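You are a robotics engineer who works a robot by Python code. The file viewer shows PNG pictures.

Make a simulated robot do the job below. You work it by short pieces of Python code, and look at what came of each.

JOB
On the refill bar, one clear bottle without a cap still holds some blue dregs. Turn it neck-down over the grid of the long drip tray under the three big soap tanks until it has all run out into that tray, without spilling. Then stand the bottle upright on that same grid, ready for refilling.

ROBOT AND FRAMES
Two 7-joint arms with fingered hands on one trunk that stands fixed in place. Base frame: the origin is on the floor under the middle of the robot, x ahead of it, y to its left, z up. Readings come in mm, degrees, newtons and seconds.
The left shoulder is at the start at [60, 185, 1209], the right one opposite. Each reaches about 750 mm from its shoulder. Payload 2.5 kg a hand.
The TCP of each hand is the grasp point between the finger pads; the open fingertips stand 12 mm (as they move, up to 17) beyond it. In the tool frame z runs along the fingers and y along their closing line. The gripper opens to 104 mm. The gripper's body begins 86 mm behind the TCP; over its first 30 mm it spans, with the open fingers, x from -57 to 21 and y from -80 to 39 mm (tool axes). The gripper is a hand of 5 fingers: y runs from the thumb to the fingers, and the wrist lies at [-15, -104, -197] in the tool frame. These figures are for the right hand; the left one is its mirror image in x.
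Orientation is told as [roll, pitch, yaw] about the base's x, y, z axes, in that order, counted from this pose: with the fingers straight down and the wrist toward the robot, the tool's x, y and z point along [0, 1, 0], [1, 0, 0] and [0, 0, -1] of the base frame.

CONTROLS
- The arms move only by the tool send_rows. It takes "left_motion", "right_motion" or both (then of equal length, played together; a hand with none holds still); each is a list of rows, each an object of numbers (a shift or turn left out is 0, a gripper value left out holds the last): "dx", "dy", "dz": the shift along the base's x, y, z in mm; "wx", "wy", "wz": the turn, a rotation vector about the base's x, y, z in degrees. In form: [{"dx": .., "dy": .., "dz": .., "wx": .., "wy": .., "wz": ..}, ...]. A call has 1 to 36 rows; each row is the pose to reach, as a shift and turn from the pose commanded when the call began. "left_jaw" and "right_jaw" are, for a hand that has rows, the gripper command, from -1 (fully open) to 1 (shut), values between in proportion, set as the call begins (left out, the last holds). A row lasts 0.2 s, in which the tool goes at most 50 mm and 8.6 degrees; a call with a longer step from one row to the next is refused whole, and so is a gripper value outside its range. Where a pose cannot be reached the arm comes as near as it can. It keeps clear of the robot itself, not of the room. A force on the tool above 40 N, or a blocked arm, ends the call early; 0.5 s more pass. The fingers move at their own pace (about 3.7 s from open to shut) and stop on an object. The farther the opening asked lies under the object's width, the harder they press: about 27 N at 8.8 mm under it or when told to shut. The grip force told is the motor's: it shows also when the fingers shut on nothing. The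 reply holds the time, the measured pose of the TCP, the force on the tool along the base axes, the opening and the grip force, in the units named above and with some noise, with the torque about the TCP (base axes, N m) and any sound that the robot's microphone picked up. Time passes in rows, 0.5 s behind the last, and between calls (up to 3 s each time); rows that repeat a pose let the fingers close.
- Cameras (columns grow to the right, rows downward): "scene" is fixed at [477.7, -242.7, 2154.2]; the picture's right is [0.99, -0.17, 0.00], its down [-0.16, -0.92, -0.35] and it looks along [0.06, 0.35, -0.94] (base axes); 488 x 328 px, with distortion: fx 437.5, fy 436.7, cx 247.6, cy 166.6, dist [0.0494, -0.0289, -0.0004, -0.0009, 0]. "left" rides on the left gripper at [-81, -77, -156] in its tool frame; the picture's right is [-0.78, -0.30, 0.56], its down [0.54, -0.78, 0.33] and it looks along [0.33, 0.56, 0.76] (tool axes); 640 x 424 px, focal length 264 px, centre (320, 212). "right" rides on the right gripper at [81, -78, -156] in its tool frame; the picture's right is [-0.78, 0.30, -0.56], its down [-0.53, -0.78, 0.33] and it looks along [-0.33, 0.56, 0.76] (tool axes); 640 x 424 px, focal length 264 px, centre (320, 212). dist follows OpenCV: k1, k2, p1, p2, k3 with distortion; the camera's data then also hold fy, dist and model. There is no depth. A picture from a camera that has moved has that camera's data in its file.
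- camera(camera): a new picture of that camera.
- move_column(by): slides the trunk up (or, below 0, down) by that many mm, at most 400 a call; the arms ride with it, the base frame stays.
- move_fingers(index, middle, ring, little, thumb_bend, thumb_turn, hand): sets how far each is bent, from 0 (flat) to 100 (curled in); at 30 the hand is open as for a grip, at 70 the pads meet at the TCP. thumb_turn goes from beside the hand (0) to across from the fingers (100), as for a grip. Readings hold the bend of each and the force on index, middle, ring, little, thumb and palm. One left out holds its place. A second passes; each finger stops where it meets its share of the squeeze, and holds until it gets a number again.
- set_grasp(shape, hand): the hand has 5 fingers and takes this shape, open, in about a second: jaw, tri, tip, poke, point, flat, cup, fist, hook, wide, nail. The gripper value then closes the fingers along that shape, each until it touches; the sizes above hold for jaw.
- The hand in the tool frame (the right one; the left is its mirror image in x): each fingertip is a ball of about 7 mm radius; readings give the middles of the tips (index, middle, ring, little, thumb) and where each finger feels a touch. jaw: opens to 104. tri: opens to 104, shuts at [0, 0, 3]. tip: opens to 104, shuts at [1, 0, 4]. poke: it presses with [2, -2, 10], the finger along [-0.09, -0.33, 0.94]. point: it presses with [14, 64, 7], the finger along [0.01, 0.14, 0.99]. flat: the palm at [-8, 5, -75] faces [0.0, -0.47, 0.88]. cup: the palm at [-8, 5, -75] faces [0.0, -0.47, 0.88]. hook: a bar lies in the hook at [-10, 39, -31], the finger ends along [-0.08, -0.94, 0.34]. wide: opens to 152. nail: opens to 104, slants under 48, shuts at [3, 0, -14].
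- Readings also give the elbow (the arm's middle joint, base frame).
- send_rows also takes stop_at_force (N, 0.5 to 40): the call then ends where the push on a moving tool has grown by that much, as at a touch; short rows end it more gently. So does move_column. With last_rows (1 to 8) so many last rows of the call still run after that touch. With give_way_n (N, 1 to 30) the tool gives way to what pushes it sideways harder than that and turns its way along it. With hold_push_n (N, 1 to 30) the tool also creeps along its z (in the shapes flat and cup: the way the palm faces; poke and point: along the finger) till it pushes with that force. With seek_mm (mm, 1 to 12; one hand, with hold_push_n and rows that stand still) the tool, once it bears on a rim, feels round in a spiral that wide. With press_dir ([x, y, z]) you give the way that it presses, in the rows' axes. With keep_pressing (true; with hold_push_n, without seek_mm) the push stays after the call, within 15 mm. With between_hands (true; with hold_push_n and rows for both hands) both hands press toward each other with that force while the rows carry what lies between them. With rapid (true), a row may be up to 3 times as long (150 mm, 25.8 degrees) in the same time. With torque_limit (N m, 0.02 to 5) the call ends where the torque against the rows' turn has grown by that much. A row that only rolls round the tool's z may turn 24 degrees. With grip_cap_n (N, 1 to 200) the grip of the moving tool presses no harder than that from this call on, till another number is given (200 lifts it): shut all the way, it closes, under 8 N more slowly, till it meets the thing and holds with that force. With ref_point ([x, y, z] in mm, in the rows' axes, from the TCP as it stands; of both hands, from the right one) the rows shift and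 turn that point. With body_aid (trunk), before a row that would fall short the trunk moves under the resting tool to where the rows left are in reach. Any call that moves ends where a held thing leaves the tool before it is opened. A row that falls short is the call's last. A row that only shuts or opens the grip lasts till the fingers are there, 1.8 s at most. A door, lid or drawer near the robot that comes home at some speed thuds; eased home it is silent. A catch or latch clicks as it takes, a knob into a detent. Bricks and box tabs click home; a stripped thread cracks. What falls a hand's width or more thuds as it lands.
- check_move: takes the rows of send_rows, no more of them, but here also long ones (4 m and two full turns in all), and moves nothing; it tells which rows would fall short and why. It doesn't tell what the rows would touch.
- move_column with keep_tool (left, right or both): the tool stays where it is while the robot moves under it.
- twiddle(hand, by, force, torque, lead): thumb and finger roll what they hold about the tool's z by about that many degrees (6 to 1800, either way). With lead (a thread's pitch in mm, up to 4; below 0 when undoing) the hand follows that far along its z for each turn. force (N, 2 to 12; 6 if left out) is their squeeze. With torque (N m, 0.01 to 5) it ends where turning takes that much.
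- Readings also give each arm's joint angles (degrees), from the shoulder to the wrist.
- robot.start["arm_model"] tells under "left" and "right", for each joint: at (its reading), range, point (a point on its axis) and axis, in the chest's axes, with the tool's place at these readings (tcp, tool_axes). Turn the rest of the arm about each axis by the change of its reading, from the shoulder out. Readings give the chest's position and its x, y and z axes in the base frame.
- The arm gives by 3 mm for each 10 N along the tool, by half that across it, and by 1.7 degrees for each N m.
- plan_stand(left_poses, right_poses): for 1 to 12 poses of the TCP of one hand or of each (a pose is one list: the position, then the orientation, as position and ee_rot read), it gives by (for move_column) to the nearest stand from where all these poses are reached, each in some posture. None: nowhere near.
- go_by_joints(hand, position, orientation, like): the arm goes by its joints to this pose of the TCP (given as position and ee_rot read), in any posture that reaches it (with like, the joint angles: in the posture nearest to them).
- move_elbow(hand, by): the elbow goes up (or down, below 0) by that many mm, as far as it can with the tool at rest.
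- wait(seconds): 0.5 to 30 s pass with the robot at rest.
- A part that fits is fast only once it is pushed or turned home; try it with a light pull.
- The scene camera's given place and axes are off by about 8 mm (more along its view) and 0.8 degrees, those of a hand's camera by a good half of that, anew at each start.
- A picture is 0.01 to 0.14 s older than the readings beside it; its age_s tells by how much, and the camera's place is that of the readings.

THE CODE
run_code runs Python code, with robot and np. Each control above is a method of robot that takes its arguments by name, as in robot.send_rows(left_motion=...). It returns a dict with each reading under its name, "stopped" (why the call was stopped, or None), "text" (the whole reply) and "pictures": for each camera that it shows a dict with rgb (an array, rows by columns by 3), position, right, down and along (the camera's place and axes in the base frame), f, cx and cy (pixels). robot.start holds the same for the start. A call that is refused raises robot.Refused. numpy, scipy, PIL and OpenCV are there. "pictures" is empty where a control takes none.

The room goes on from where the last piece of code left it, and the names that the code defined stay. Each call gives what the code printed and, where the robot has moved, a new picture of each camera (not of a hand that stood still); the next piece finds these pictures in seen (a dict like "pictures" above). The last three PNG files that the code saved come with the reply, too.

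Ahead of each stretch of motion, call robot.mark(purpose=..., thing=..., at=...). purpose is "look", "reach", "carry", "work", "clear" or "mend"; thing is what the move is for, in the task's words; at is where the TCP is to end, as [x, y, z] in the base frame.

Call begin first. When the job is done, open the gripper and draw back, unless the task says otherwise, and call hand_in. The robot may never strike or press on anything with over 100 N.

Request:
begin()

```text
The code runs in /workdir/runs/start0.
clock: 0.0
left_position: [411.5, 226.7, 1412.1]
left_ee_rot: [-0.2, 0.0, 0.1]
left_force: [0.0, -1.2, 0.2]
left_wrist_torque: [0.01, -0.01, 0.0]
left_grip_width: 103.4
left_gripper_force: 0.0
left_shape: jaw
left_bend: [30.0, 30.0, 30.0, 30.0, 30.0, 97.0]
left_finger forces: [0.0, 0.0, 0.0, 0.0, 0.0, 0.0]
left_fingertips: [[-5.8, 58.0, 3.4], [11.3, 58.6, 4.0], [27.5, 60.8, 0.4], [43.4, 56.9, -19.0], [-0.1, -58.7, 2.0]]
left_joint angles: [-16.8, 146.4, 60.6, 61.7, 119.4, -97.6, 22.5]
left_elbow: [142.5, 321.5, 1433.1]
right_position: [407.7, -117.8, 1446.4]
right_ee_rot: [0.1, 0.2, -0.1]
right_force: [0.8, -0.3, -0.5]
right_wrist_torque: [0.04, 0.03, -0.04]
right_grip_width: 103.8
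right_gripper_force: 0.1
right_shape: jaw
right_bend: [30.0, 30.0, 30.0, 30.0, 30.0, 97.0]
right_finger forces: [0.0, 0.0, 0.0, 0.1, 0.0, 0.1]
right_fingertips: [[6.1, 58.1, 2.7], [-11.1, 59.2, 4.0], [-28.2, 59.5, -0.1], [-43.3, 56.5, -19.0], [0.0, -58.6, 2.0]]
right_joint angles: [146.6, 16.2, -78.0, 46.4, -87.8, 115.4, -147.2]
right_elbow: [201.4, -242.5, 1433.9]
trunk travel left (down, up): [-764.0, 86.0]
chest position: [2.7, -0.3, 1210.1]
chest axes: [[1.0, -0.0002, -0.003], [0.0002, 1.0, -0.0006], [0.003, 0.0006, 1.0]]
at 0 s; pictures: scene, right, left
```

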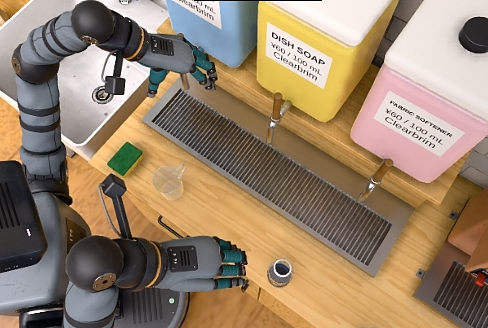

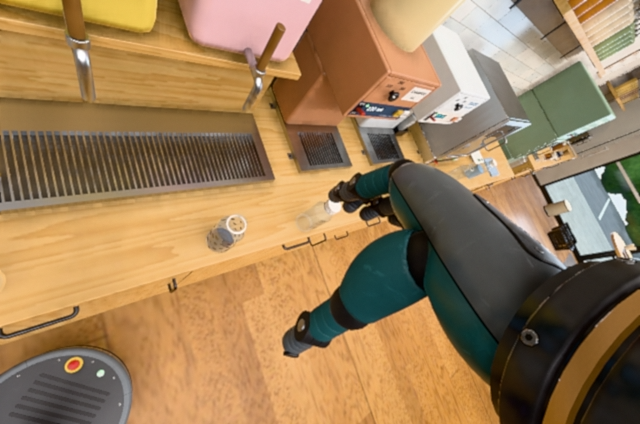

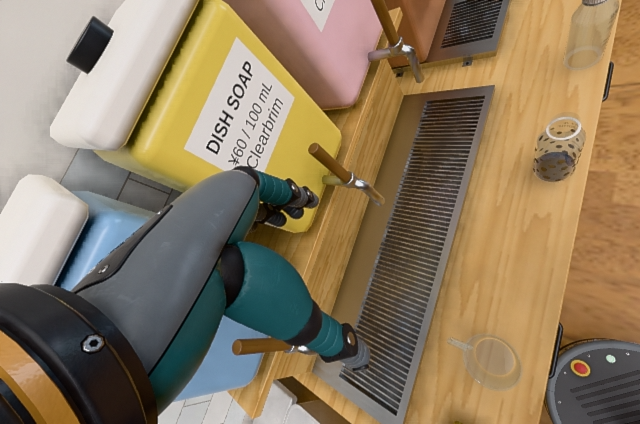

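```python
from PIL import Image
import cv2, json
S=robot.start
print(S.keys())
for k,p in S['pictures'].items():
    print(k,{a:b for a,b in p.items() if a!='rgb'})
def crop(p,box,name,s=6):
    im=Image.fromarray(np.asarray(p['rgb']).astype(np.uint8)).crop(box)
    im=im.resize((im.width*s,im.height*s),Image.BICUBIC); im.save(name)
P=S['pictures']
crop(P['scene'],(0,0,488,328),'scene.png',3)
crop(P['right'],(180,190,280,270),'r.png',10)
crop(P['left'],(510,100,610,200),'l.png',10)
print(json.dumps(S['arm_model']))
```

```text
dict_keys(['stopped', 'text', 'clock', 'left_position', 'left_ee_rot', 'left_force', 'left_wrist_torque', 'left_grip_width', 'left_gripper_force', 'left_shape', 'left_bend', 'left_finger forces', 'left_fingertips', 'left_joint angles', 'left_elbow', 'right_position', 'right_ee_rot', 'right_force', 'right_wrist_torque', 'right_grip_width', 'right_gripper_force', 'right_shape', 'right_bend', 'right_finger forces', 'right_fingertips', 'right_joint angles', 'right_elbow', 'trunk travel left (down, up)', 'chest position', 'chest axes', 'pictures', 'arm_model'])
scene {'position': array([ 477.7, -242.7, 2154.2]), 'right': array([ 0.986 , -0.1669,  0.    ]), 'down': array([-0.1562, -0.9228, -0.3523]), 'along': array([ 0.0588,  0.3474, -0.9359]), 'f': 437.5, 'cx': 247.6, 'cy': 166.6, 'fy': 436.7, 'dist': array([ 0.0494, -0.0289, -0.0004, -0.0009,  0.    ]), 'model': 'radial', 'age_s': 0.048}
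right {'position': array([ 329.7,  -37.4, 1601.4]), 'right': array([ 0.2954, -0.7772,  0.5555]), 'down': array([-0.7785, -0.5329, -0.3316]), 'along': array([ 0.5538, -0.3345, -0.7625]), 'f': 264.4, 'cx': 320.0, 'cy': 212.0, 'age_s': 0.026}
left {'position': array([ 334.4,  146. , 1568.2]), 'right': array([-0.2972, -0.7764, -0.5558]), 'down': array([-0.7765,  0.5353, -0.3325]), 'along': array([ 0.5557,  0.3328, -0.7619]), 'f': 264.4, 'cx': 320.0, 'cy': 212.0, 'age_s': 0.026}
{"left": {"at": [-16.76, 146.45, 60.55, 61.72, 119.38, -97.62, 22.46], "range": [[-66.0, 170.0], [-23.0, 147.0], [-147.0, 147.0], [2.0, 144.0], [-164.0, 164.0], [-115.0, 115.0], [-172.0, 172.0]], "point": [[56.4, 124.1, 0.2], [56.4, 184.3, 0.2], [75.6, 229.0, 65.0], [132.7, 318.8, 222.4], [184.1, 304.6, 287.4], [296.6, 239.1, 401.9], [329.9, 239.2, 358.2]], "axis": [[0.0, -1.0, -0.0006], [0.9584, 0.0002, -0.2854], [-0.2378, -0.5522, -0.799], [0.7571, 0.41, -0.5087], [-0.6486, 0.3777, -0.6608], [-0.3027, -0.9246, -0.2313], [-0.6062, -0.0004, 0.7953]], "slides": [false, false, false, false, false, false, false], "tcp": [402.1, 224.2, 205.3], "tool_axes": [[-0.0012, 1.0, -0.0003], [1.0, 0.0012, 0.0055], [0.0055, -0.0003, -1.0]]}, "right": {"at": [146.63, 16.19, -77.99, 46.36, -87.81, 115.41, -147.2], "range": [[-66.0, 170.0], [-23.0, 147.0], [-147.0, 147.0], [2.0, 144.0], [-164.0, 164.0], [-115.0, 115.0], [-172.0, 172.0]], "point": [[56.4, -125.5, 0.1], [56.4, -185.7, 0.0], [98.9, -208.4, 65.1], [197.8, -242.4, 223.8], [234.0, -219.7, 296.2], [293.8, -135.3, 435.3], [327.1, -135.2, 391.5]], "axis": [[0.0, -1.0, -0.0006], [0.8367, 0.0003, -0.5476], [0.5259, -0.2794, 0.8034], [-0.8502, -0.2, 0.4869], [0.3451, 0.4867, 0.8025], [-0.4298, 0.8421, -0.3259], [0.6056, 0.0011, -0.7958]], "slides": [false, false,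 false, false, false, false, false], "tcp": [399.2, -120.0, 238.6], "tool_axes": [[0.0015, 1.0, 0.0025], [1.0, -0.0015, 0.0047], [0.0047, 0.0025, -1.0]]}}
at 0 s; pictures: scene.png, r.png, l.png
```

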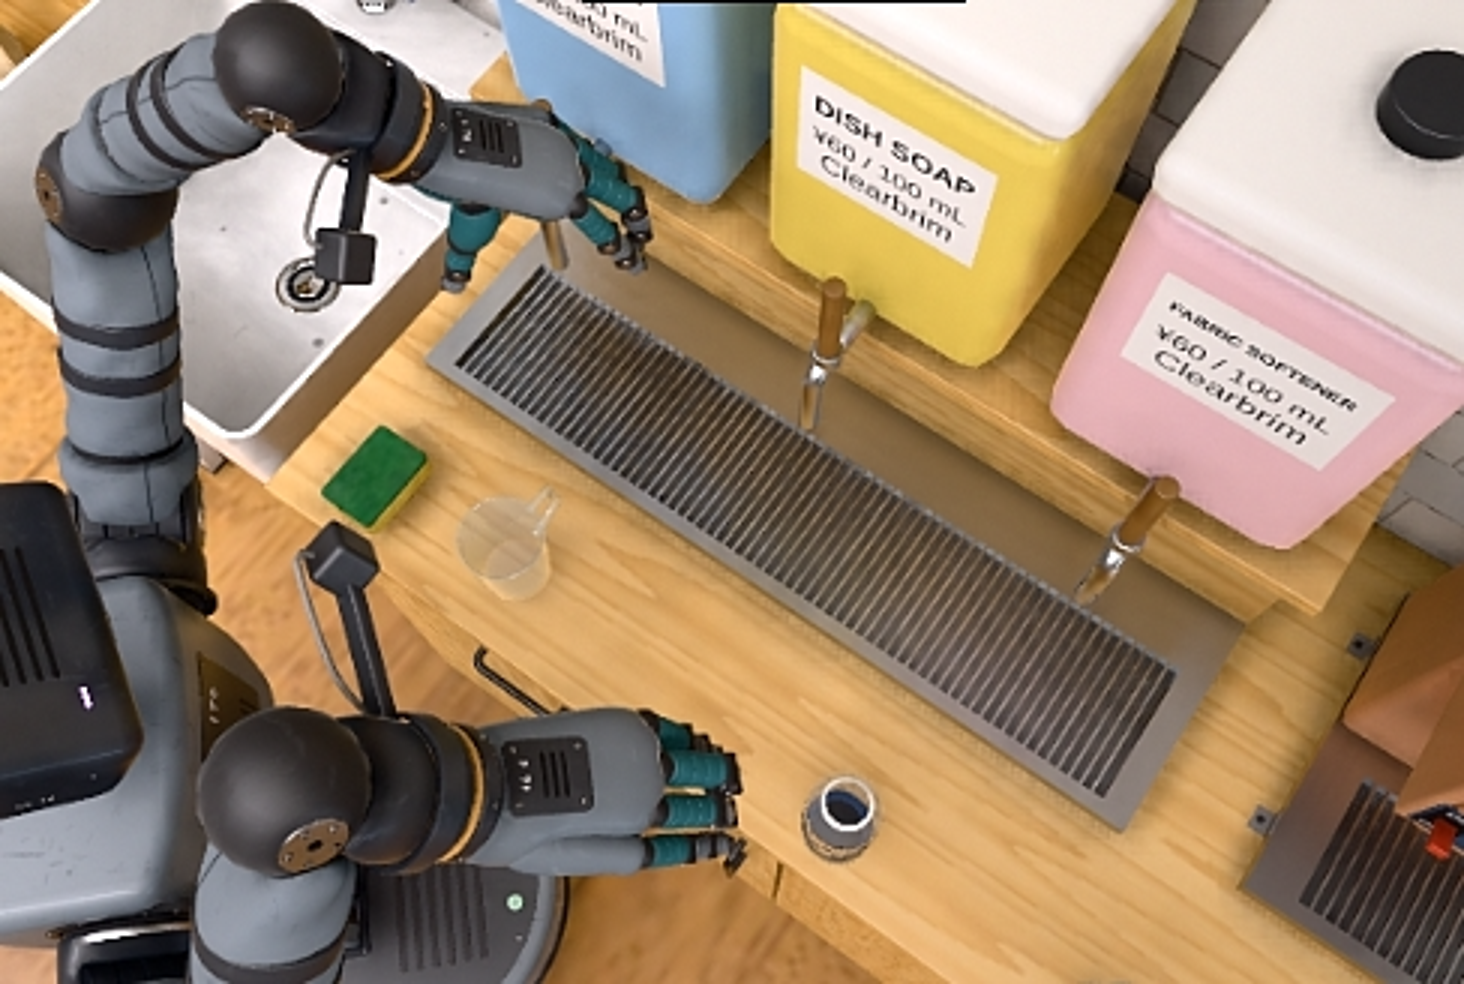

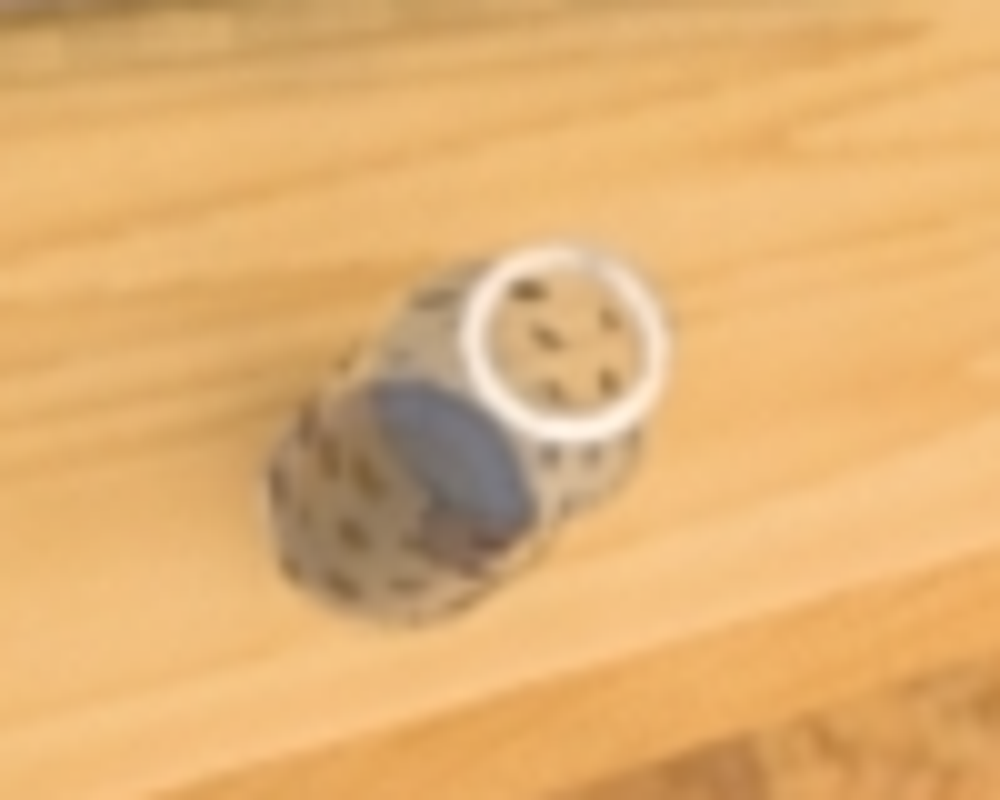

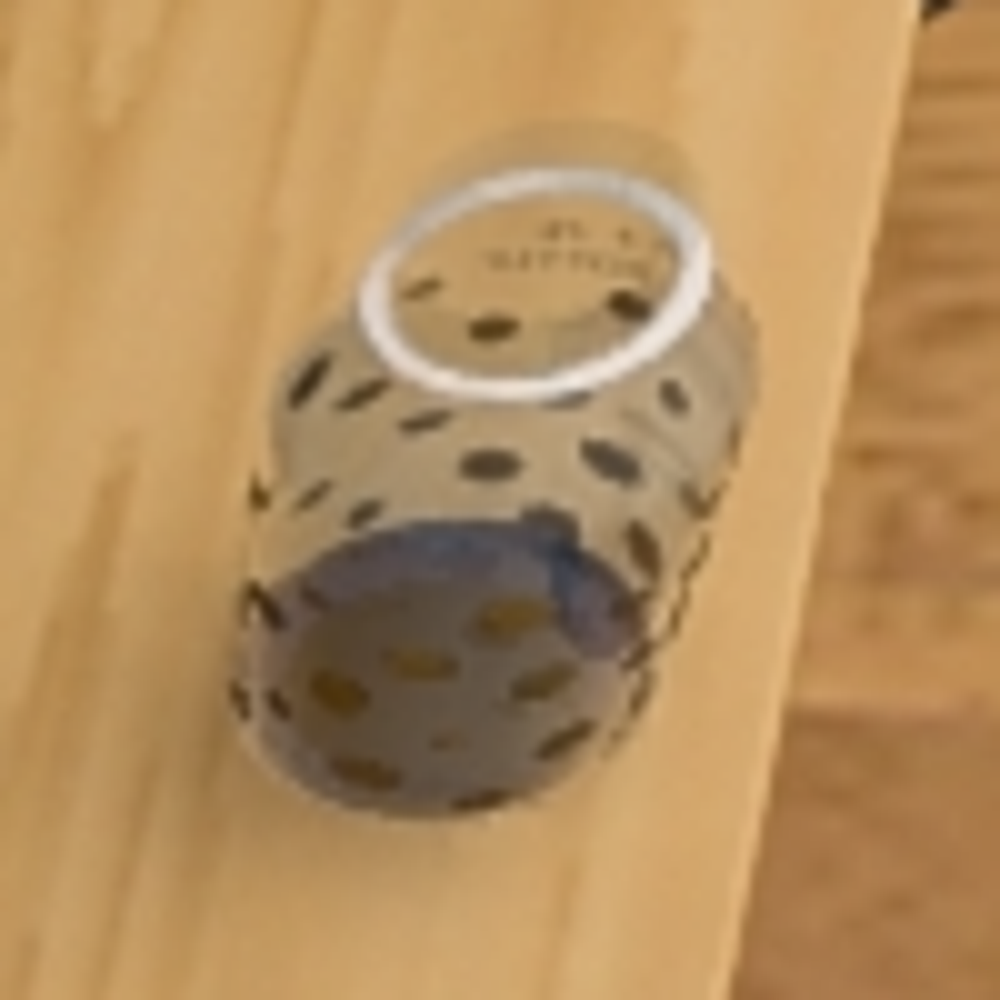

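```python
def ray(p,u,v):
    if 'dist' in p:
        K=np.array([[p['f'],0,p['cx']],[0,p['fy'],p['cy']],[0,0,1]])
        x,y=cv2.undistortPoints(np.array([[[u,v]]],float),K,np.array(p['dist']))[0,0]
    else:
        x,y=(u-p['cx'])/p['f'],(v-p['cy'])/p['f']
    d=np.array(p['right'])*x+np.array(p['down'])*y+np.array(p['along'])
    return np.array(p['position'],float),d/np.linalg.norm(d)
def tri(*rs):
    A=np.zeros((3,3));b=np.zeros(3)
    for o,d in rs:
        M=np.eye(3)-np.outer(d,d);A+=M;b+=M@o
    X=np.linalg.solve(A,b)
    return X.round(1),[round(float(np.linalg.norm(np.cross(X-o,d))),1) for o,d in rs]
def onz(p,u,v,z):
    o,d=ray(p,u,v);return (o+d*(z-o[2])/d[2]).round(1)
def proj(p,X):
    X=np.atleast_2d(np.array(X,float))-np.array(p['position'])
    c=np.stack([X@np.array(p['right']),X@np.array(p['down']),X@np.array(p['along'])],1)
    if 'dist' in p:
        K=np.array([[p['f'],0,p['cx']],[0,p['fy'],p['cy']],[0,0,1]])
        return cv2.projectPoints(c,np.zeros(3),np.zeros(3),K,np.array(p['dist']))[0][:,0]
    return np.stack([c[:,0]/c[:,2]*p['f']+p['cx'],c[:,1]/c[:,2]*p['f']+p['cy']],1)
print(tri(ray(P['scene'],848/3,803/3),ray(P['right'],236.5,224.2),ray(P['left'],563.5,128.4)))
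print(tri(ray(P['scene'],839/3,828/3),ray(P['right'],220,240),ray(P['left'],554,167)))
crop(P['right'],(0,0,400,280),'r.png',4)
crop(P['left'],(280,0,640,424),'l.png',3)
crop(P['scene'],(250,240,320,300),'s.png',14)
```

```text
(array([ 586.8, -109. , 1021.4]), [4.2, 2.7, 6.3])
(array([ 589.3, -111.4,  867.6]), [3.9, 4.0, 7.0])
at 0 s; pictures: r.png, l.png, s.png
```

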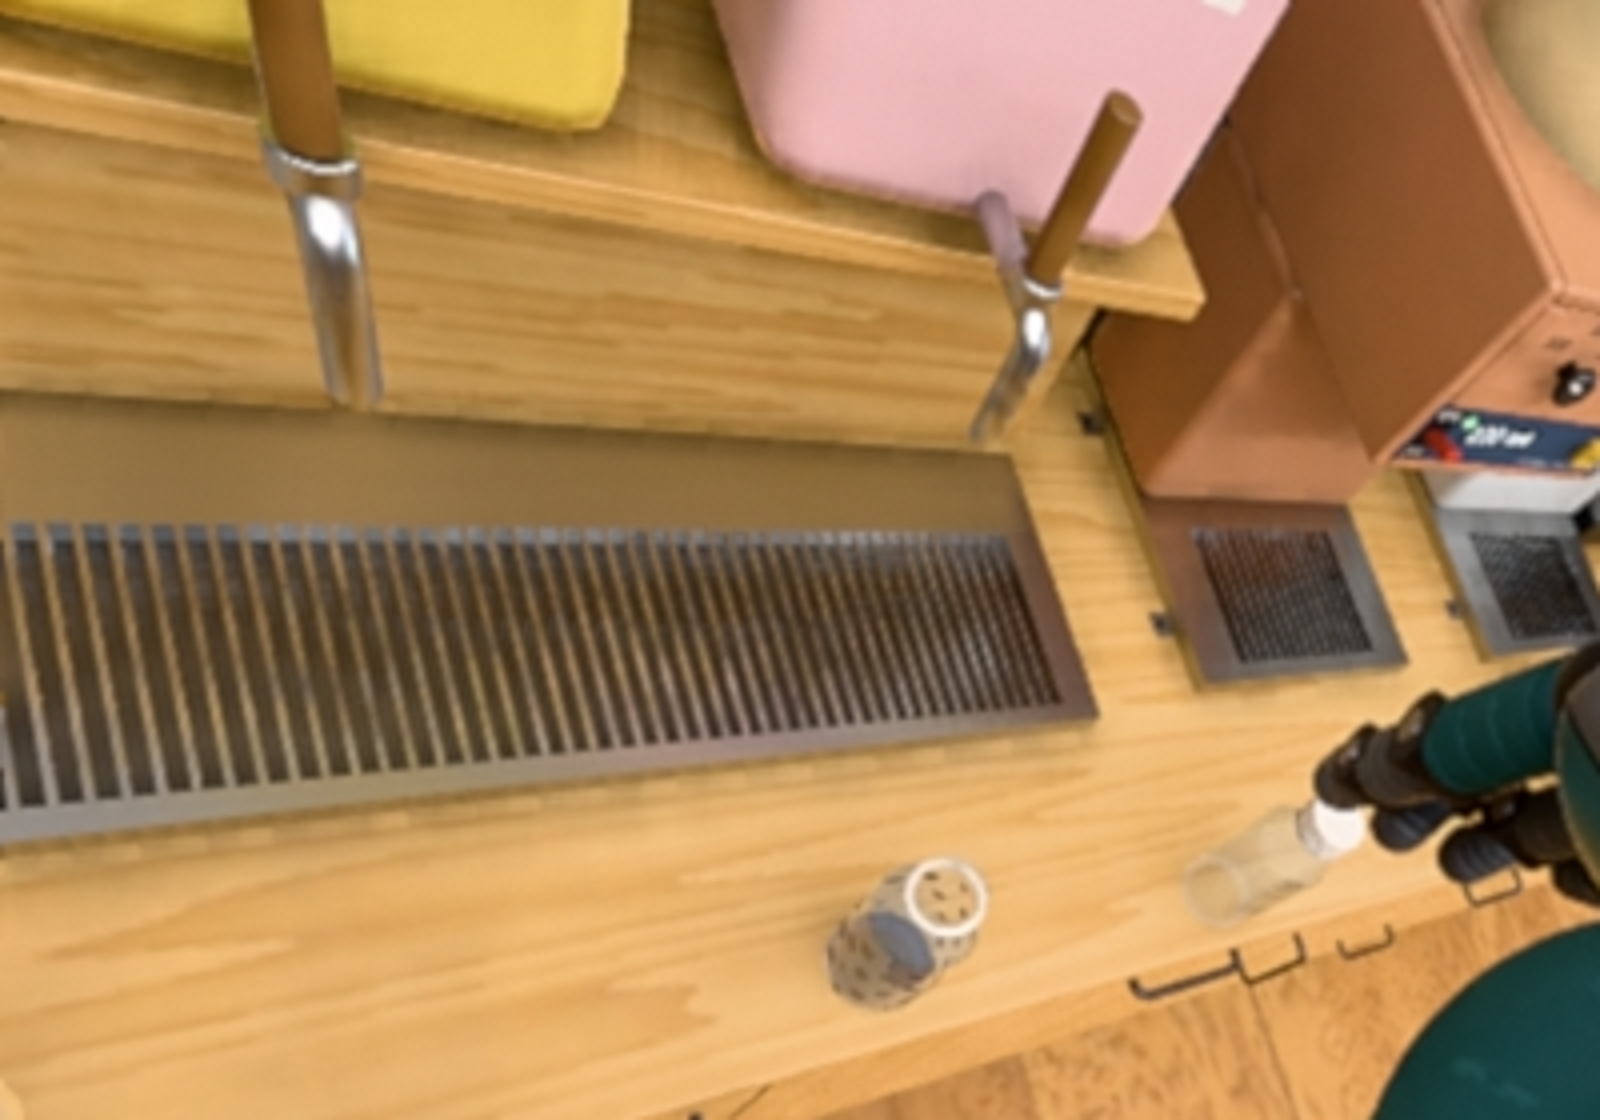

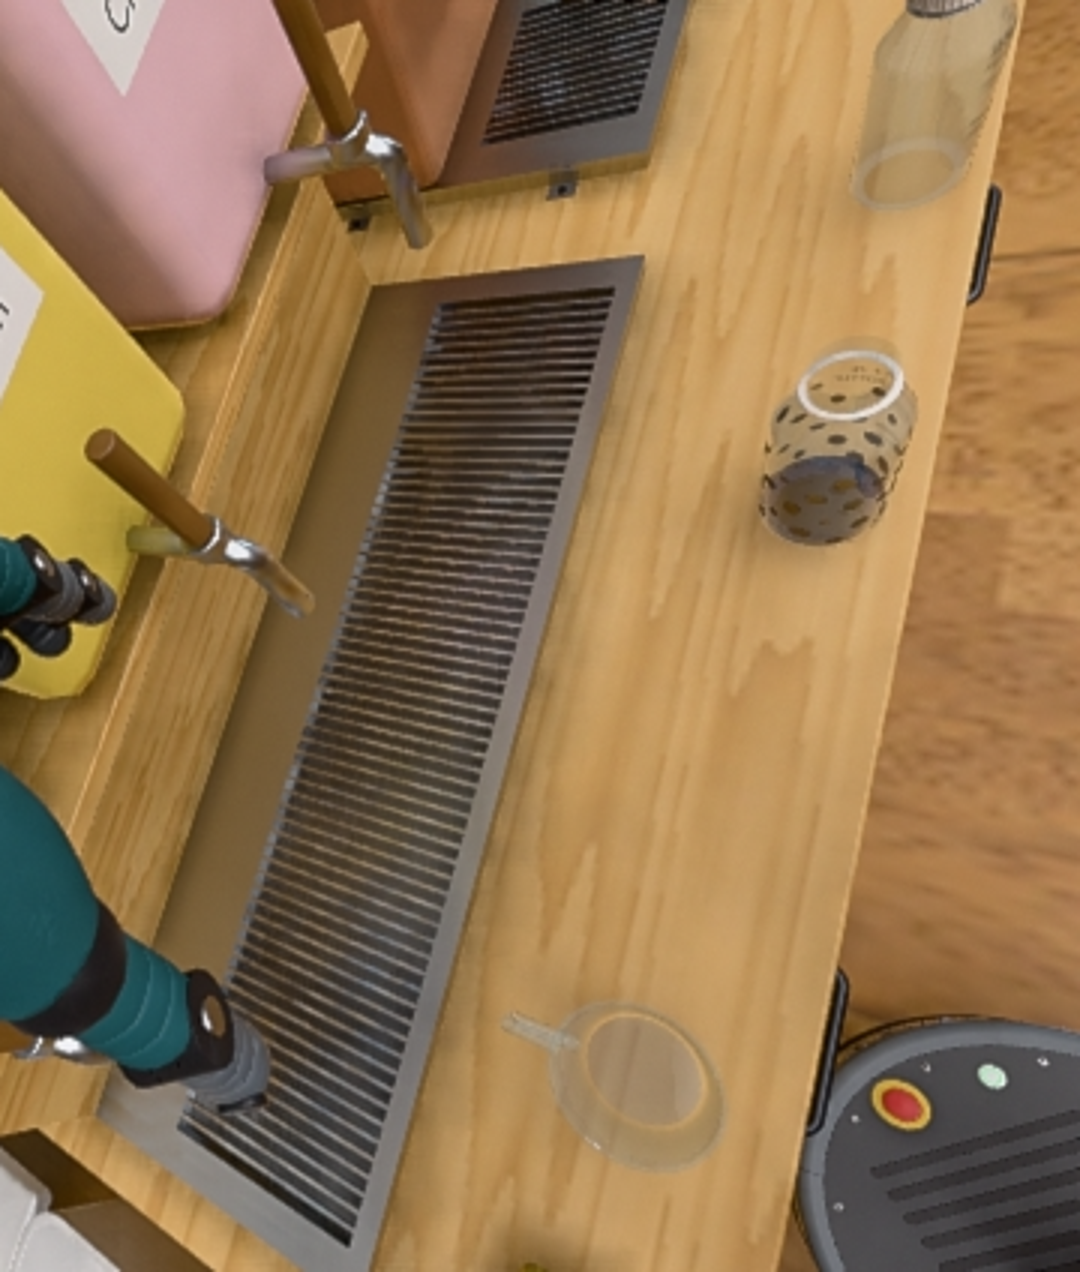

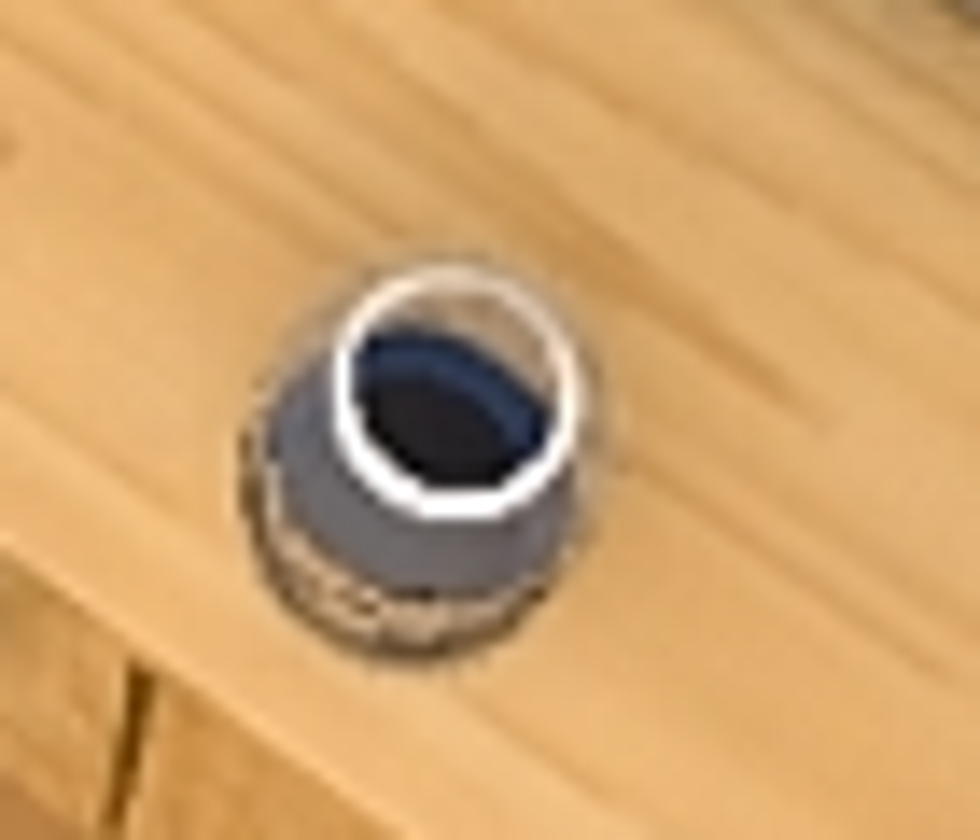

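```python
sc=lambda u,v:('scene',u/3,v/3)
rr=lambda u,v:('right',u/4,v/4)
ll=lambda u,v:('left',280+u/3,v/3)
F={
'tray_fr':[sc(1122,829),rr(1099,716),ll(644,255)],
'tray_br':[sc(1245,625),rr(1009,454),ll(371,287)],
'grid_fr':[sc(1104,798),rr(1062,702),ll(614,288)],
'grid_br':[sc(1177,668),rr(1003,534),ll(438,304)],
'grid_fl':[sc(455,365),ll(349,1247)],
'grid_bl':[sc(543,262),ll(178,1128)],
'tap3top':[sc(1165,489),rr(1123,108)],
'tap3spout':[sc(1083,598),rr(987,434),ll(420,243)],
'tap3joint':[sc(1127,543),rr(1042,288),ll(350,132)],
'tap2top':[sc(834,288),ll(101,445)],
'tap2spout':[sc(808,427),rr(357,397),ll(305,607)],
'tap2joint':[sc(826,357),rr(311,155),ll(208,535)],
'screw1':[sc(1260,819),rr(1161,624),ll(562,188)],
'screw2':[sc(1359,645),rr(1090,424),ll(357,222)],
'shelf':[sc(1322,608),rr(1202,297),ll(358,22)],
'mouth':[('scene',250+457/14,240+390/14),('right',236.5,224.2),('left',563.5,128.4)],
}
for k,v in F.items():
    print(k,tri(*[ray(P[c],u,w) for c,u,w in v]))
from scipy.optimize import least_squares
from scipy.spatial.transform import Rotation as Rot
cams=['scene','right','left']
def adj(p,x):
    q=dict(p);R=Rot.from_rotvec(np.radians(x[3:])).as_matrix()
    q['position']=np.array(p['position'])+x[:3]
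    for a in('right','down','along'):q[a]=R@np.array(p[a])
    return q
X0=np.array([tri(*[ray(P[c],u,w) for c,u,w in v])[0] for v in F.values()])
def res(x):
    Q={c:adj(P[c],x[6*i:6*i+6]) for i,c in enumerate(cams)}
    X=x[18:].reshape(-1,3);r=[]
    for Xi,v in zip(X,F.values()):
        for c,u,w in v: r+=list((proj(Q[c],Xi)[0]-[u-.5,w-.5])/0.6)
    r+=list(x[:6]/[6,6,8,.5,.5,.5])+list(x[6:12]/[3,3,3,.3,.3,.3])+list(x[12:18]/[3,3,3,.3,.3,.3])
    return np.array(r)
sol=least_squares(res,np.r_[np.zeros(18),X0.ravel()])
print(sol.x[:18].reshape(3,6).round(2),sol.cost)
for k,X in zip(F,sol.x[18:].reshape(-1,3)):print(k,X.round(1))
Q={c:adj(P[c],sol.x[6*i:6*i+6]) for i,c in enumerate(cams)}
```

```text
tray_fr (array([ 850.2, -157.6,  890.8]), [1.5, 3.3, 4.2])
tray_br (array([1026.9,   17.4,  887.8]), [3.9, 4.1, 1.6])
grid_fr (array([ 843.5, -126.4,  885.4]), [1.0, 3.7, 4.0])
grid_br (array([946.2, -16. , 891.9]), [2.2, 3.6, 2.0])
grid_fl (array([239. , 552.8, 653.6]), [4.8, 4.8])
grid_bl (array([376.7, 639.4, 739.1]), [5.5, 5.5])
tap3top (array([ 815.2,   30.6, 1318.2]), [3.0, 3.0])
tap3spout (array([ 807.1,   16. , 1111.1]), [3.9, 5.2, 3.1])
tap3joint (array([ 819.1,   27.8, 1210.9]), [3.4, 3.0, 1.5])
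tap2top (array([ 625.9,  229.5, 1305.7]), [3.8, 3.8])
tap2spout (array([ 612.2,  215.5, 1097.5]), [7.4, 6.7, 2.4])
tap2joint (array([ 623.2,  226.9, 1207.2]), [7.4, 6.2, 2.1])
screw1 (array([ 986.3, -168.2,  875.8]), [0.7, 2.6, 2.5])
screw2 (array([1136.5,  -19.6,  875. ]), [2.6, 2.0, 1.4])
shelf (array([ 964.1,  -39. , 1173.1]), [1.7, 2.3, 0.8])
mouth (array([ 586.8, -109.2, 1021. ]), [4.0, 2.9, 6.2])
[[-4.46  1.06  5.73  0.37  0.34  0.07]
 [-1.7   1.3  -0.12 -0.09  0.04  0.12]
 [ 2.82 -1.57 -0.69  0.05 -0.02 -0.02]] 12.866964786677148
tray_fr [ 831.6 -148.4  916.9]
tray_br [1003.3   21.6  913.5]
grid_fr [ 824.7 -117.9  912.2]
grid_br [924.2 -10.8 918.6]
grid_fl [266.4 439.  904. ]
grid_bl [373.2 543.3 910.2]
tap3top [ 804.    35.1 1324.1]
tap3spout [ 791.5   20.2 1127.8]
tap3joint [ 804.6   31.4 1223.1]
tap2top [ 611.9  226.2 1324.4]
tap2spout [ 598.3  211.1 1123.4]
tap2joint [ 610.   223.1 1225.9]
screw1 [ 965.1 -158.7  900.5]
screw2 [1111.   -14.1  899.5]
shelf [ 947.6  -34.1 1185.4]
mouth [ 575.  -101.6 1045.6]
at 0 s; pictures: none, as the robot has not moved
```

```python
U=np.array([1,-1,0])/2**.5;N=np.array([1,1,0])/2**.5;Z=np.array([0,0,1.])
un=lambda X:np.array([np.dot(X,U),np.dot(X,N),X[2]]).round(1)
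def t2(*v):
    X,e=tri(*[ray(Q[c],u-.5,w-.5) for c,u,w in v]);return X,un(X),e
print('jug top',t2(sc(502,537),ll(637,1087)))
print('jug base',t2(sc(518,568),ll(647,1067)))
print('capped base',t2(rr(1222,888),ll(908,172)))
print('bottle base',t2(('scene',250+410/14,240+500/14),('right',220,240),('left',554,167)))
for q in[(270,485),(780,866),(940,980)]:print('edge',un(onz(Q['scene'],q[0]/3,q[1]/3,900)))
R0=np.array([[0,1,0],[1,0,0],[0,0,-1.]]).T
def rpy2R(r):return Rot.from_euler('xyz',r,degrees=True).as_matrix()@R0
def R2rpy(R):return Rot.from_matrix(R@R0.T).as_euler('xyz',degrees=True)
def hd(a):a=np.radians(a);return np.array([np.cos(a),np.sin(a),0])
def Rside(psi):
    z=hd(psi);return np.array([Z,np.cross(z,Z),z]).T
def rv(ax,a):return Rot.from_rotvec(np.array(ax)*np.radians(a)).as_matrix()
def mkrows(poses,p0,Rc):
    out=[]
    for p,R in poses:
        w=np.degrees(Rot.from_matrix(R@Rc.T).as_rotvec());d=np.array(p)-p0
        out.append(dict(dx=float(d[0]),dy=float(d[1]),dz=float(d[2]),wx=float(w[0]),wy=float(w[1]),wz=float(w[2])))
    return out
p0=np.array(S['right_position']);Rc=rpy2R(S['right_ee_rot'])
def plan(h,um,nm,psi0=55,psi1=68,phi=33):
    B=np.array([575,-102,975.]);Rg=Rside(psi0)
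    ps=[(B-hd(psi0)*100+Z*20,Rg),(B,Rg),(B+Z*50,Rg)]
    R1=Rside(psi1);ax=hd(psi1-phi)
    for th,zm in[(30,170),(60,120),(90,75),(120,60),(150,48),(175,42)]:
        R=rv(ax,-th)@R1;M=um*U+nm*N+Z*(915+zm)
        ps.append((M-R[:,0]*75,R))
    return [(p+Z*h,R) for p,R in ps]
for h,um,nm in[(0,370,555),(100,370,555),(150,370,555),(150,390,565)]:
    r=robot.check_move(right_motion=mkrows(plan(h,um,nm),p0,Rc));print(h,um,nm,r['text'])
print(r.keys())
```

```text
jug top (array([305.6, 203.6, 989.3]), array([ 72.1, 360.1, 989.3]), [2.4, 2.4])
jug base (array([307.5, 200. , 906. ]), array([ 76. , 358.9, 906. ]), [1.2, 1.2])
capped base (array([ 770. , -306.4,  897. ]), array([761.1, 327.8, 897. ]), [2.5, 2.5])
bottle base (array([ 576.2, -102.4,  902.8]), array([479.8, 335. , 902.8]), [0.3, 1.2, 1.4])
edge [-187.3  283.6  900. ]
edge [457.9 275.1 900. ]
edge [630.6 277.8 900. ]
0 370 555 right hand would fall short: row 7, 8, 9 (row 7: joint 5, 7 at its end (1 is at the shoulder); short by 7.0 mm and 8.0 degrees; another posture of the arm reaches the last pose; with body_aid the robot looks for a place from which the rows are in reach)
right fingertips at the last pose, as now bent (base frame): [[657.0, 183.0, 1029.0], [659.0, 182.0, 1046.0], [656.0, 181.0, 1063.0], [637.0, 177.0, 1079.0], [660.0, 65.0, 1027.0]]
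100 370 555 right hand would fall short: row 8, 9 (row 8: joint 5, 7 at its end (1 is at the shoulder); short by 28.0 mm and 28.0 degrees; another posture of the arm reaches the last pose; with body_aid the robot looks for a place from which the rows are in reach)
right fingertips at the last pose, as now bent (base frame): [[657.0, 183.0, 1129.0], [659.0, 182.0, 1146.0], [656.0, 181.0, 1163.0], [637.0, 177.0, 1179.0], [660.0, 65.0, 1127.0]]
150 370 555 right hand would fall short: row 1, 8, 9 (row 1: joint 5 at its end (1 is at the shoulder); short by 41.0 mm and 12.0 degrees; another posture of the arm reaches the last pose; with body_aid the robot looks for a place from which the rows are in reach)
right fingertips at the last pose, as now bent (base frame): [[657.0, 183.0, 1179.0], [659.0, 182.0, 1196.0], [656.0, 181.0, 1213.0], [637.0, 177.0, 1229.0], [660.0, 65.0, 1177.0]]
150 390 565 right hand would fall short: row 1, 8, 9 (row 1: joint 5 at its end (1 is at the shoulder); short by 41.0 mm and 12.0 degrees; another posture of the arm reaches the last pose; with body_aid the robot looks for a place from which the rows are in reach)
right fingertips at the last pose, as now bent (base frame): [[678.0, 175.0, 1179.0], [680.0, 175.0, 1196.0], [677.0, 174.0, 1213.0], [659.0, 170.0, 1229.0], [682.0, 58.0, 1177.0]]
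dict_keys(['stopped', 'text', 'right hand would fall short', 'right fingertips at the last pose, as now bent (base frame)', 'pictures'])
at 0 s; pictures: scene
```

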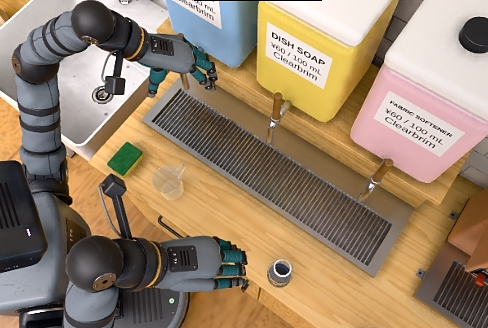

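```python
AM=S['arm_model']['right'];at=np.array(AM['at']);rng=np.array(AM['range']);pts=np.array(AM['point']);axs=np.array(AM['axis']);axs/=np.linalg.norm(axs,axis=1)[:,None]
CA=np.array(S['chest axes']).T;CP=np.array(S['chest position'])
def fk(q,cp=CP,full=False):
    R=np.eye(3);t=np.zeros(3);J=[]
    for i in range(7):
        J.append(cp+CA@(R@pts[i]+t))
        Ri=rv(axs[i],q[i]-at[i]);t=t+R@(pts[i]-Ri@pts[i]);R=R@Ri
    p=cp+CA@(R@np.array(AM['tcp'])+t);Rt=CA@R@np.array(AM['tool_axes']).T
    return (p,Rt,J) if full else (p,Rt)
print(fk(at))
def ik(p,R,q0,cp,w=0.02,qref=None):
    qref=q0 if qref is None else qref
    def f(q):
        a,b=fk(q,cp);return np.r_[a-p,3*np.degrees(Rot.from_matrix(b@R.T).as_rotvec()),w*(q-qref)]
    s=least_squares(f,np.clip(q0,rng[:,0]+1.1,rng[:,1]-1.1),bounds=(rng[:,0]+1,rng[:,1]-1),max_nfev=60)
    return s.x,np.linalg.norm(s.fun[:6])
np.set_printoptions(suppress=True,linewidth=170,precision=2)
rs=np.random.RandomState(0)
h=120;cp=CP-Z*h
ps=plan(0,380,560)
for idx in (1,5,8):
    print('pose',idx);sols=[]
    for k in range(25):
        q0=rs.uniform(rng[:,0],rng[:,1]);q,e=ik(*ps[idx],q0,cp,0.005)
        if e<1: sols.append(q)
    for q in sorted(sols,key=lambda q:(q[5]>0,q[2])):print(q.round(0),fk(q,cp,True)[2][3].round(0))
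```

```text
(array([ 402.5918 , -120.23668, 1447.5744 ]), array([[ 0.0017075 ,  1.0000138 ,  0.0017005 ],
       [ 1.0000012 , -0.00169718,  0.00189906],
       [ 0.0018955 ,  0.0017009 , -1.0000156 ]]))
pose 1
[  82.   53. -108.  107.  -37.  -44. -148.] [ 233. -391. 1059.]
[  55.   54.  -74.  107.  -32.  -35. -169.] [ 206. -392.  994.]
[  54.   53.  -73.  107.  -31.  -34. -170.] [ 206. -391.  992.]
[  54.   53.  -72.  107.  -31.  -34. -171.] [ 205. -391.  990.]
[ 39.  49. -53. 107. -23. -29. 171.] [ 189. -378.  951.]
[ 17.  18. -11. 107.  24. -30.  89.] [ 154. -266.  850.]
[ 17.  17. -10. 107.  25. -30.  87.] [ 154. -261.  848.]
[ 17.  14.  -8. 107.  28. -32.  82.] [ 153. -249.  844.]
[ 37.  47. -50. 107. 159.  28. -13.] [ 186. -374.  943.]
[ 35.  46. -46. 107. 162.  28. -18.] [ 183. -370.  935.]
[  19.   24.  -16.  107. -162.   28.  -79.] [ 157. -290.  860.]
[  16.    1.    3.  107. -145.   39. -119.] [ 153. -191.  836.]
[  16.   -1.    5.  107. -144.   40. -121.] [ 153. -182.  836.]
[  16.   -3.    7.  107. -144.   42. -124.] [ 154. -172.  837.]
[  21.  -22.   23.  107. -143.   54. -146.] [168. -92. 861.]
pose 5
[ 100.   -0. -146.   49.  -50.  -34. -171.] [ 328. -174. 1122.]
[ 100.    0. -145.   49.  -50.  -34. -171.] [ 328. -175. 1122.]
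[ 82.  10. -93.  49. -77. -13. 164.] [ 325. -216. 1050.]
[  69.    8.  -62.   49. -158.   -0. -144.] [ 315. -205. 1004.]
[  69.    8.  -62.   49. -163.   -0. -139.] [ 315. -205. 1004.]
[ 59.  -2. -30.  49.  76. -14. -48.] [ 300. -168.  968.]
[ 58.  -5. -22.  49.  72. -18. -52.] [ 297. -157.  964.]
[ 58.  -5. -21.  49.  71. -19. -53.] [ 296. -154.  963.]
[  92.    8. -119.   49.  116.   24.   -5.] [ 329. -205. 1089.]
[ 82.  10. -94.  49. 104.  14. -16.] [ 325. -216. 1052.]
[ 81.  11. -91.  49. 102.  13. -17.] [ 325. -216. 1047.]
[ 71.   9. -66.  49.  83.   2. -21.] [ 317. -208. 1010.]
[ 69.   8. -62.  49.  19.   0.  39.] [ 315. -205. 1004.]
[ 69.   8. -61.  49. -46.   1. 104.] [ 314. -205. 1002.]
pose 8
[ 109.   -4. -136.   66.  -27.  -32.   77.] [ 317. -154. 1165.]
[ 85.   7. -91.  66. -14. -21.  16.] [ 328. -199. 1065.]
[ 59.  -4. -43.  66.  22. -23. -70.] [ 297. -153.  965.]
[ 59.  -5. -42.  66.  22. -23. -72.] [ 296. -151.  963.]
[ 59.  -5. -42.  66.  22. -23. -73.] [ 295. -150.  963.]
[ 55. -10. -32.  66.  26. -26. -87.] [ 284. -130.  951.]
[  63.   -1.  -52.   66. -163.   21.  124.] [ 305. -168.  979.]
[  55.  -10.  -33.   66. -154.   26.   93.] [ 285. -130.  951.]
[  52.  -14.  -25.   66. -153.   28.   83.] [ 276. -113.  946.]
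[  49.  -22.  -12.   66. -153.   32.   67.] [261. -81. 943.]
at 0 s; pictures: none, as the robot has not moved
```

```python
def plan2(h,um,nm,psi0=75,psi1=70,phi=33,pit=20):
    B=np.array([575,-102,975.]);Rg=Rside(psi0)
    ps=[(B-hd(psi0)*100+Z*20,Rg),(B,Rg),(B+Z*50,Rg)]
    R1=Rside(psi1);ax=hd(psi1-phi)
    for th,zm in[(30,170),(60,125),(90,90),(120,60),(150,48),(175,42),(150,48),(120,60),(90,90),(60,125),(30,170),(0,170),(0,150)]:
        R=rv(ax,th)@R1
        R=R@rv([1,0,0],-pit*np.sin(np.radians(th)))
        M=um*U+nm*N+Z*(915+zm)
        ps.append((M-R[:,0]*75,R))
    return [(p+Z*h,R) for p,R in ps]
p,R=plan2(0,440,560)[5];print(p,p+R@[-15,-104,-197])
for h,um,nm,a,b in[(0,430,560,75,70),(60,430,560,75,70),(100,430,560,75,70),(130,430,565,75,70),(100,430,560,65,65),(130,430,565,65,65)]:
    r=robot.check_move(right_motion=mkrows(plan2(h,um,nm,a,b),p0,Rc));print(h,um,nm,a,b,r['text'].split('\n')[0])
def interp(ps,n=6):
    out=[]
    for (pa,Ra),(pb,Rb) in zip(ps[:-1],ps[1:]):
        w=Rot.from_matrix(Rb@Ra.T).as_rotvec()
        for s in np.arange(1,n+1)/n:out.append((pa+(pb-pa)*s,Rot.from_rotvec(w*s).as_matrix()@Ra))
    return out
h=110;cp=CP-Z*h;q=at.copy()
for i,(p,R) in enumerate(interp([(p0-Z*h,Rc)]+plan2(0,430,565,72,70))):
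    q,e=ik(p,R,q,cp,0.05)
    if i%6==5 or i<6:print(i//6,q.round(0),round(e,1),fk(q,cp,True)[2][3].round(0))
```

```text
[ 661.97  144.75 1005.  ] [ 480.96   27.13 1062.02]
0 430 560 75 70 right hand would fall short: row 2, 4, 5, 6, 7, 12, 15, 16 (row 2: joint 7 at its end (1 is at the shoulder); short by 73.0 mm and 0.0 degrees; the last pose is in reach with the trunk moved by -50.0 mm; with body_aid the robot looks for a place from which the rows are in reach)
60 430 560 75 70 right hand would fall short: row 7, 12 (row 7: joint 7 at its end (1 is at the shoulder); short by 11.0 mm and 305.0 degrees; another posture of the arm reaches the last pose; with body_aid the robot looks for a place from which the rows are in reach)
100 430 560 75 70 right hand would fall short: row 7, 12 (row 7: joint 7 at its end (1 is at the shoulder); short by 11.0 mm and 307.0 degrees; another posture of the arm reaches the last pose; with body_aid the robot looks for a place from which the rows are in reach)
130 430 565 75 70 right hand would fall short: row 7, 12 (row 7: joint 7 at its end (1 is at the shoulder); short by 12.0 mm and 310.0 degrees; another posture of the arm reaches the last pose; with body_aid the robot looks for a place from which the rows are in reach)
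100 430 560 65 65 right hand would fall short: row 4, 5, 6, 7, 8, 9, 10, 11, 12, 13, 14, 15, 16 (row 4: the arm would meet the robot's body; short by 110.0 mm and 15.0 degrees; another posture of the arm reaches the last pose; with body_aid the robot looks for a place from which the rows are in reach)
130 430 565 65 65 right hand would fall short: row 4, 5, 6, 7, 8, 9, 10, 11, 12, 13, 14, 15, 16 (row 4: the arm would meet the robot's body; short by 122.0 mm and 16.0 degrees; another posture of the arm reaches the last pose; with body_aid the robot looks for a place from which the rows are in reach)
0 [ 135.   35.  -74.   73.  -83.  103. -128.] 0.1 [ 218. -325. 1269.]
0 [ 123.   52.  -72.   92.  -82.   86. -117.] 0.1 [ 208. -386. 1206.]
0 [ 110.   66.  -74.  104.  -82.   64. -113.] 0.1 [ 175. -425. 1150.]
0 [  97.   76.  -79.  109.  -80.   38. -114.] 0.1 [ 142. -443. 1114.]
0 [  72.   78.  -73.  106.  -58.   14. -137.] 0.3 [ 134. -446. 1083.]
0 [  24.   59.  -26.   95.  -41.   18. -167.] 0.2 [ 135. -412.  973.]
1 [  41.   49.  -50.   94.  -47.    2. -162.] 0.0 [ 191. -381.  967.]
2 [  59.   57.  -67.   98.  -39.   -4. -157.] 0.0 [ 204. -401. 1022.]
3 [  76.    3.  -83.   57.   -6.  -29. -157.] 0.0 [ 322. -182. 1035.]
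4 [  74.   -1.  -77.   60.   14.  -39. -152.] 0.0 [ 319. -163. 1030.]
5 [  73.   -1.  -68.   60.   36.  -38. -149.] 0.0 [ 319. -161. 1029.]
6 [  70.   -0.  -59.   57.   56.  -31. -149.] 0.0 [ 315. -167. 1015.]
7 [  65.   -1.  -48.   55.   66.  -24. -141.] 0.0 [ 309. -166.  997.]
8 [  61.   -5.  -37.   54.   58.  -20. -120.] 0.0 [ 301. -152.  984.]
9 [  65.   -1.  -47.   55.   66.  -24. -142.] 0.0 [ 308. -165.  996.]
10 [  69.   -1.  -58.   57.   55.  -32. -149.] 0.0 [ 315. -166. 1014.]
11 [  73.   -2.  -67.   60.   36.  -38. -150.] 0.0 [ 319. -160. 1028.]
12 [  73.   -1.  -76.   60.   14.  -39. -153.] 0.0 [ 319. -162. 1028.]
13 [  75.    3.  -82.   57.   -6.  -29. -158.] 0.0 [ 321. -182. 1033.]
14 [  68.    1.  -59.   40.  -46.    1. -171.] 0.2 [ 313. -175. 1007.]
15 [  62.   -4.  -41.   36.  -66.    7. -171.] 0.2 [ 303. -155.  987.]
at 0 s; pictures: scene
```

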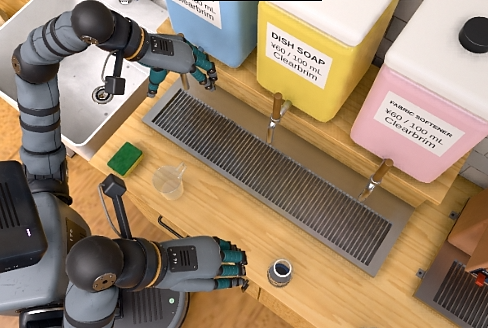

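```python
def mkrows(poses,p0,Rc):
    out=[];wp=np.zeros(3)
    for p,R in poses:
        w=np.degrees(Rot.from_matrix(R@Rc.T).as_rotvec());d=np.array(p)-p0
        n=np.linalg.norm(w)
        if n>1e-6:
            w2=w*(n-360)/n
            if np.linalg.norm(w2-wp)<np.linalg.norm(w-wp):w=w2
        wp=w
        out.append(dict(dx=float(d[0]),dy=float(d[1]),dz=float(d[2]),wx=float(w[0]),wy=float(w[1]),wz=float(w[2])))
    return out
for h,um,nm,a,b,pit in[(60,430,565,78,78,15),(90,430,565,78,78,15),(110,430,570,78,78,15),(130,430,570,78,78,15),(110,430,570,72,78,15),(110,430,570,84,84,15)]:
    r=robot.check_move(right_motion=mkrows(plan2(h,um,nm,a,b,pit=pit),p0,Rc));print(h,um,nm,a,b,r['text'].split('\n')[0])
def circ(c,r,R=np.eye(3),n=48):
    t=np.linspace(0,2*np.pi,n+1);return np.array(c)+r*(np.outer(np.cos(t),R[:,0])+np.outer(np.sin(t),R[:,1]))
def overlay(p,curves,box,name,s=6):
    im=np.array(Image.fromarray(np.asarray(p['rgb']).astype(np.uint8)).crop(box).resize(((box[2]-box[0])*s,(box[3]-box[1])*s),Image.BICUBIC))
    for c in curves:
        uv=(proj(p,c)+.5-box[:2])*s
        cv2.polylines(im,[uv.round().astype(np.int32)],False,(255,0,0),1,cv2.LINE_AA)
    Image.fromarray(im).save(name)
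cs=[circ([575.5,-102,900],35),circ([575.5,-102,1000],35),circ([575.5,-102,1045.6],23)]
overlay(Q['left'],cs,(510,100,610,200),'l.png',9);overlay(Q['right'],cs,(190,200,270,265),'r.png',10);overlay(Q['scene'],cs,(255,250,305,295),'s.png',14)
cp=CP-Z*110
Rg=Rside(78);pre=np.array([575,-102,975.])-hd(78)*95+Z*15
for like in([75,60,-85,95,-70,-25,-115],[60,58,-70,95,-60,-15,-130]):
    q,e=ik(pre,Rg,np.array(like,float),cp);print(q.round(0),e)
    for s in np.linspace(0,1,9):
        p,R,J=fk(at+(q-at)*s,cp,True);print(p.round(0),R2rpy(R).round(0),J[3].round(0))
```

```text
60 430 565 78 78 right hand would fall short: row 15, 16 (row 15: the arm is stretched; short by 6.0 mm and 4.0 degrees; the last pose is in reach with the trunk moved by -50.0 mm; with body_aid the robot looks for a place from which the rows are in reach)
90 430 565 78 78 right hand would fall short: row 15, 16 (row 15: joint 7 at its end (1 is at the shoulder); short by 5.0 mm and 4.0 degrees; the last pose is in reach with the trunk moved by -50.0 mm; with body_aid the robot looks for a place from which the rows are in reach)
110 430 570 78 78 right hand would fall short: row 15, 16 (row 15: joint 7 at its end (1 is at the shoulder); short by 4.0 mm and 3.0 degrees; the last pose is in reach with the trunk moved by -50.0 mm; with body_aid the robot looks for a place from which the rows are in reach)
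130 430 570 78 78 right hand would fall short: row 16 (row 16: joint 7 at its end (1 is at the shoulder); short by 11.0 mm and 0.0 degrees; another posture of the arm reaches the last pose; with body_aid the robot looks for a place from which the rows are in reach)
110 430 570 72 78 right hand would fall short: row 15, 16 (row 15: joint 7 at its end (1 is at the shoulder); short by 4.0 mm and 3.0 degrees; the last pose is in reach with the trunk moved by -50.0 mm; with body_aid the robot looks for a place from which the rows are in reach)
110 430 570 84 84 right hand would fall short: row 15, 16 (row 15: joint 7 at its end (1 is at the shoulder); short by 11.0 mm and 8.0 degrees; no clear posture reaches the last pose from here; with body_aid the robot looks for a place from which the rows are in reach)
[  95.   63. -125.   85. -123.  -37.  -57.] 0.042621537624330366
[ 403. -120. 1338.] [ 0. -0. -0.] [ 201. -243. 1323.]
[ 499. -138. 1321.] [ 12. -10. -12.] [ 222. -269. 1299.]
[ 581. -162. 1297.] [ 24. -17. -22.] [ 238. -295. 1272.]
[ 642. -186. 1263.] [ 36. -21. -29.] [ 247. -320. 1241.]
[ 680. -202. 1218.] [ 47. -22. -33.] [ 250. -343. 1210.]
[ 690. -207. 1162.] [ 58. -21. -32.] [ 246. -365. 1178.]
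[ 673. -205. 1100.] [ 68. -17. -28.] [ 235. -386. 1149.]
[ 626. -199. 1039.] [ 78.  -9. -21.] [ 218. -404. 1123.]
[ 555. -195.  990.] [ 90.  -0. -12.] [ 196. -420. 1101.]
[  30.   54.  -27.   85.  -39.   30. -171.] 0.03239990387794786
[ 403. -120. 1338.] [ 0. -0. -0.] [ 201. -243. 1323.]
[ 453.  -90. 1277.] [11.  4. 14.] [ 247. -265. 1278.]
[ 484.  -65. 1222.] [25.  3. 24.] [ 278. -286. 1224.]
[ 504.  -51. 1178.] [39. -1. 29.] [ 292. -308. 1165.]
[ 520.  -53. 1141.] [54. -5. 27.] [ 289. -328. 1106.]
[ 535.  -70. 1108.] [67. -8. 21.] [ 271. -348. 1054.]
[ 548. -102. 1072.] [78. -8. 11.] [ 240. -366. 1011.]
[ 556. -145. 1033.] [86. -5. -0.] [ 201. -383.  981.]
[ 555. -195.  990.] [ 90.   0. -12.] [ 159. -399.  966.]
at 0 s; pictures: scene, l.png, r.png, s.png
```

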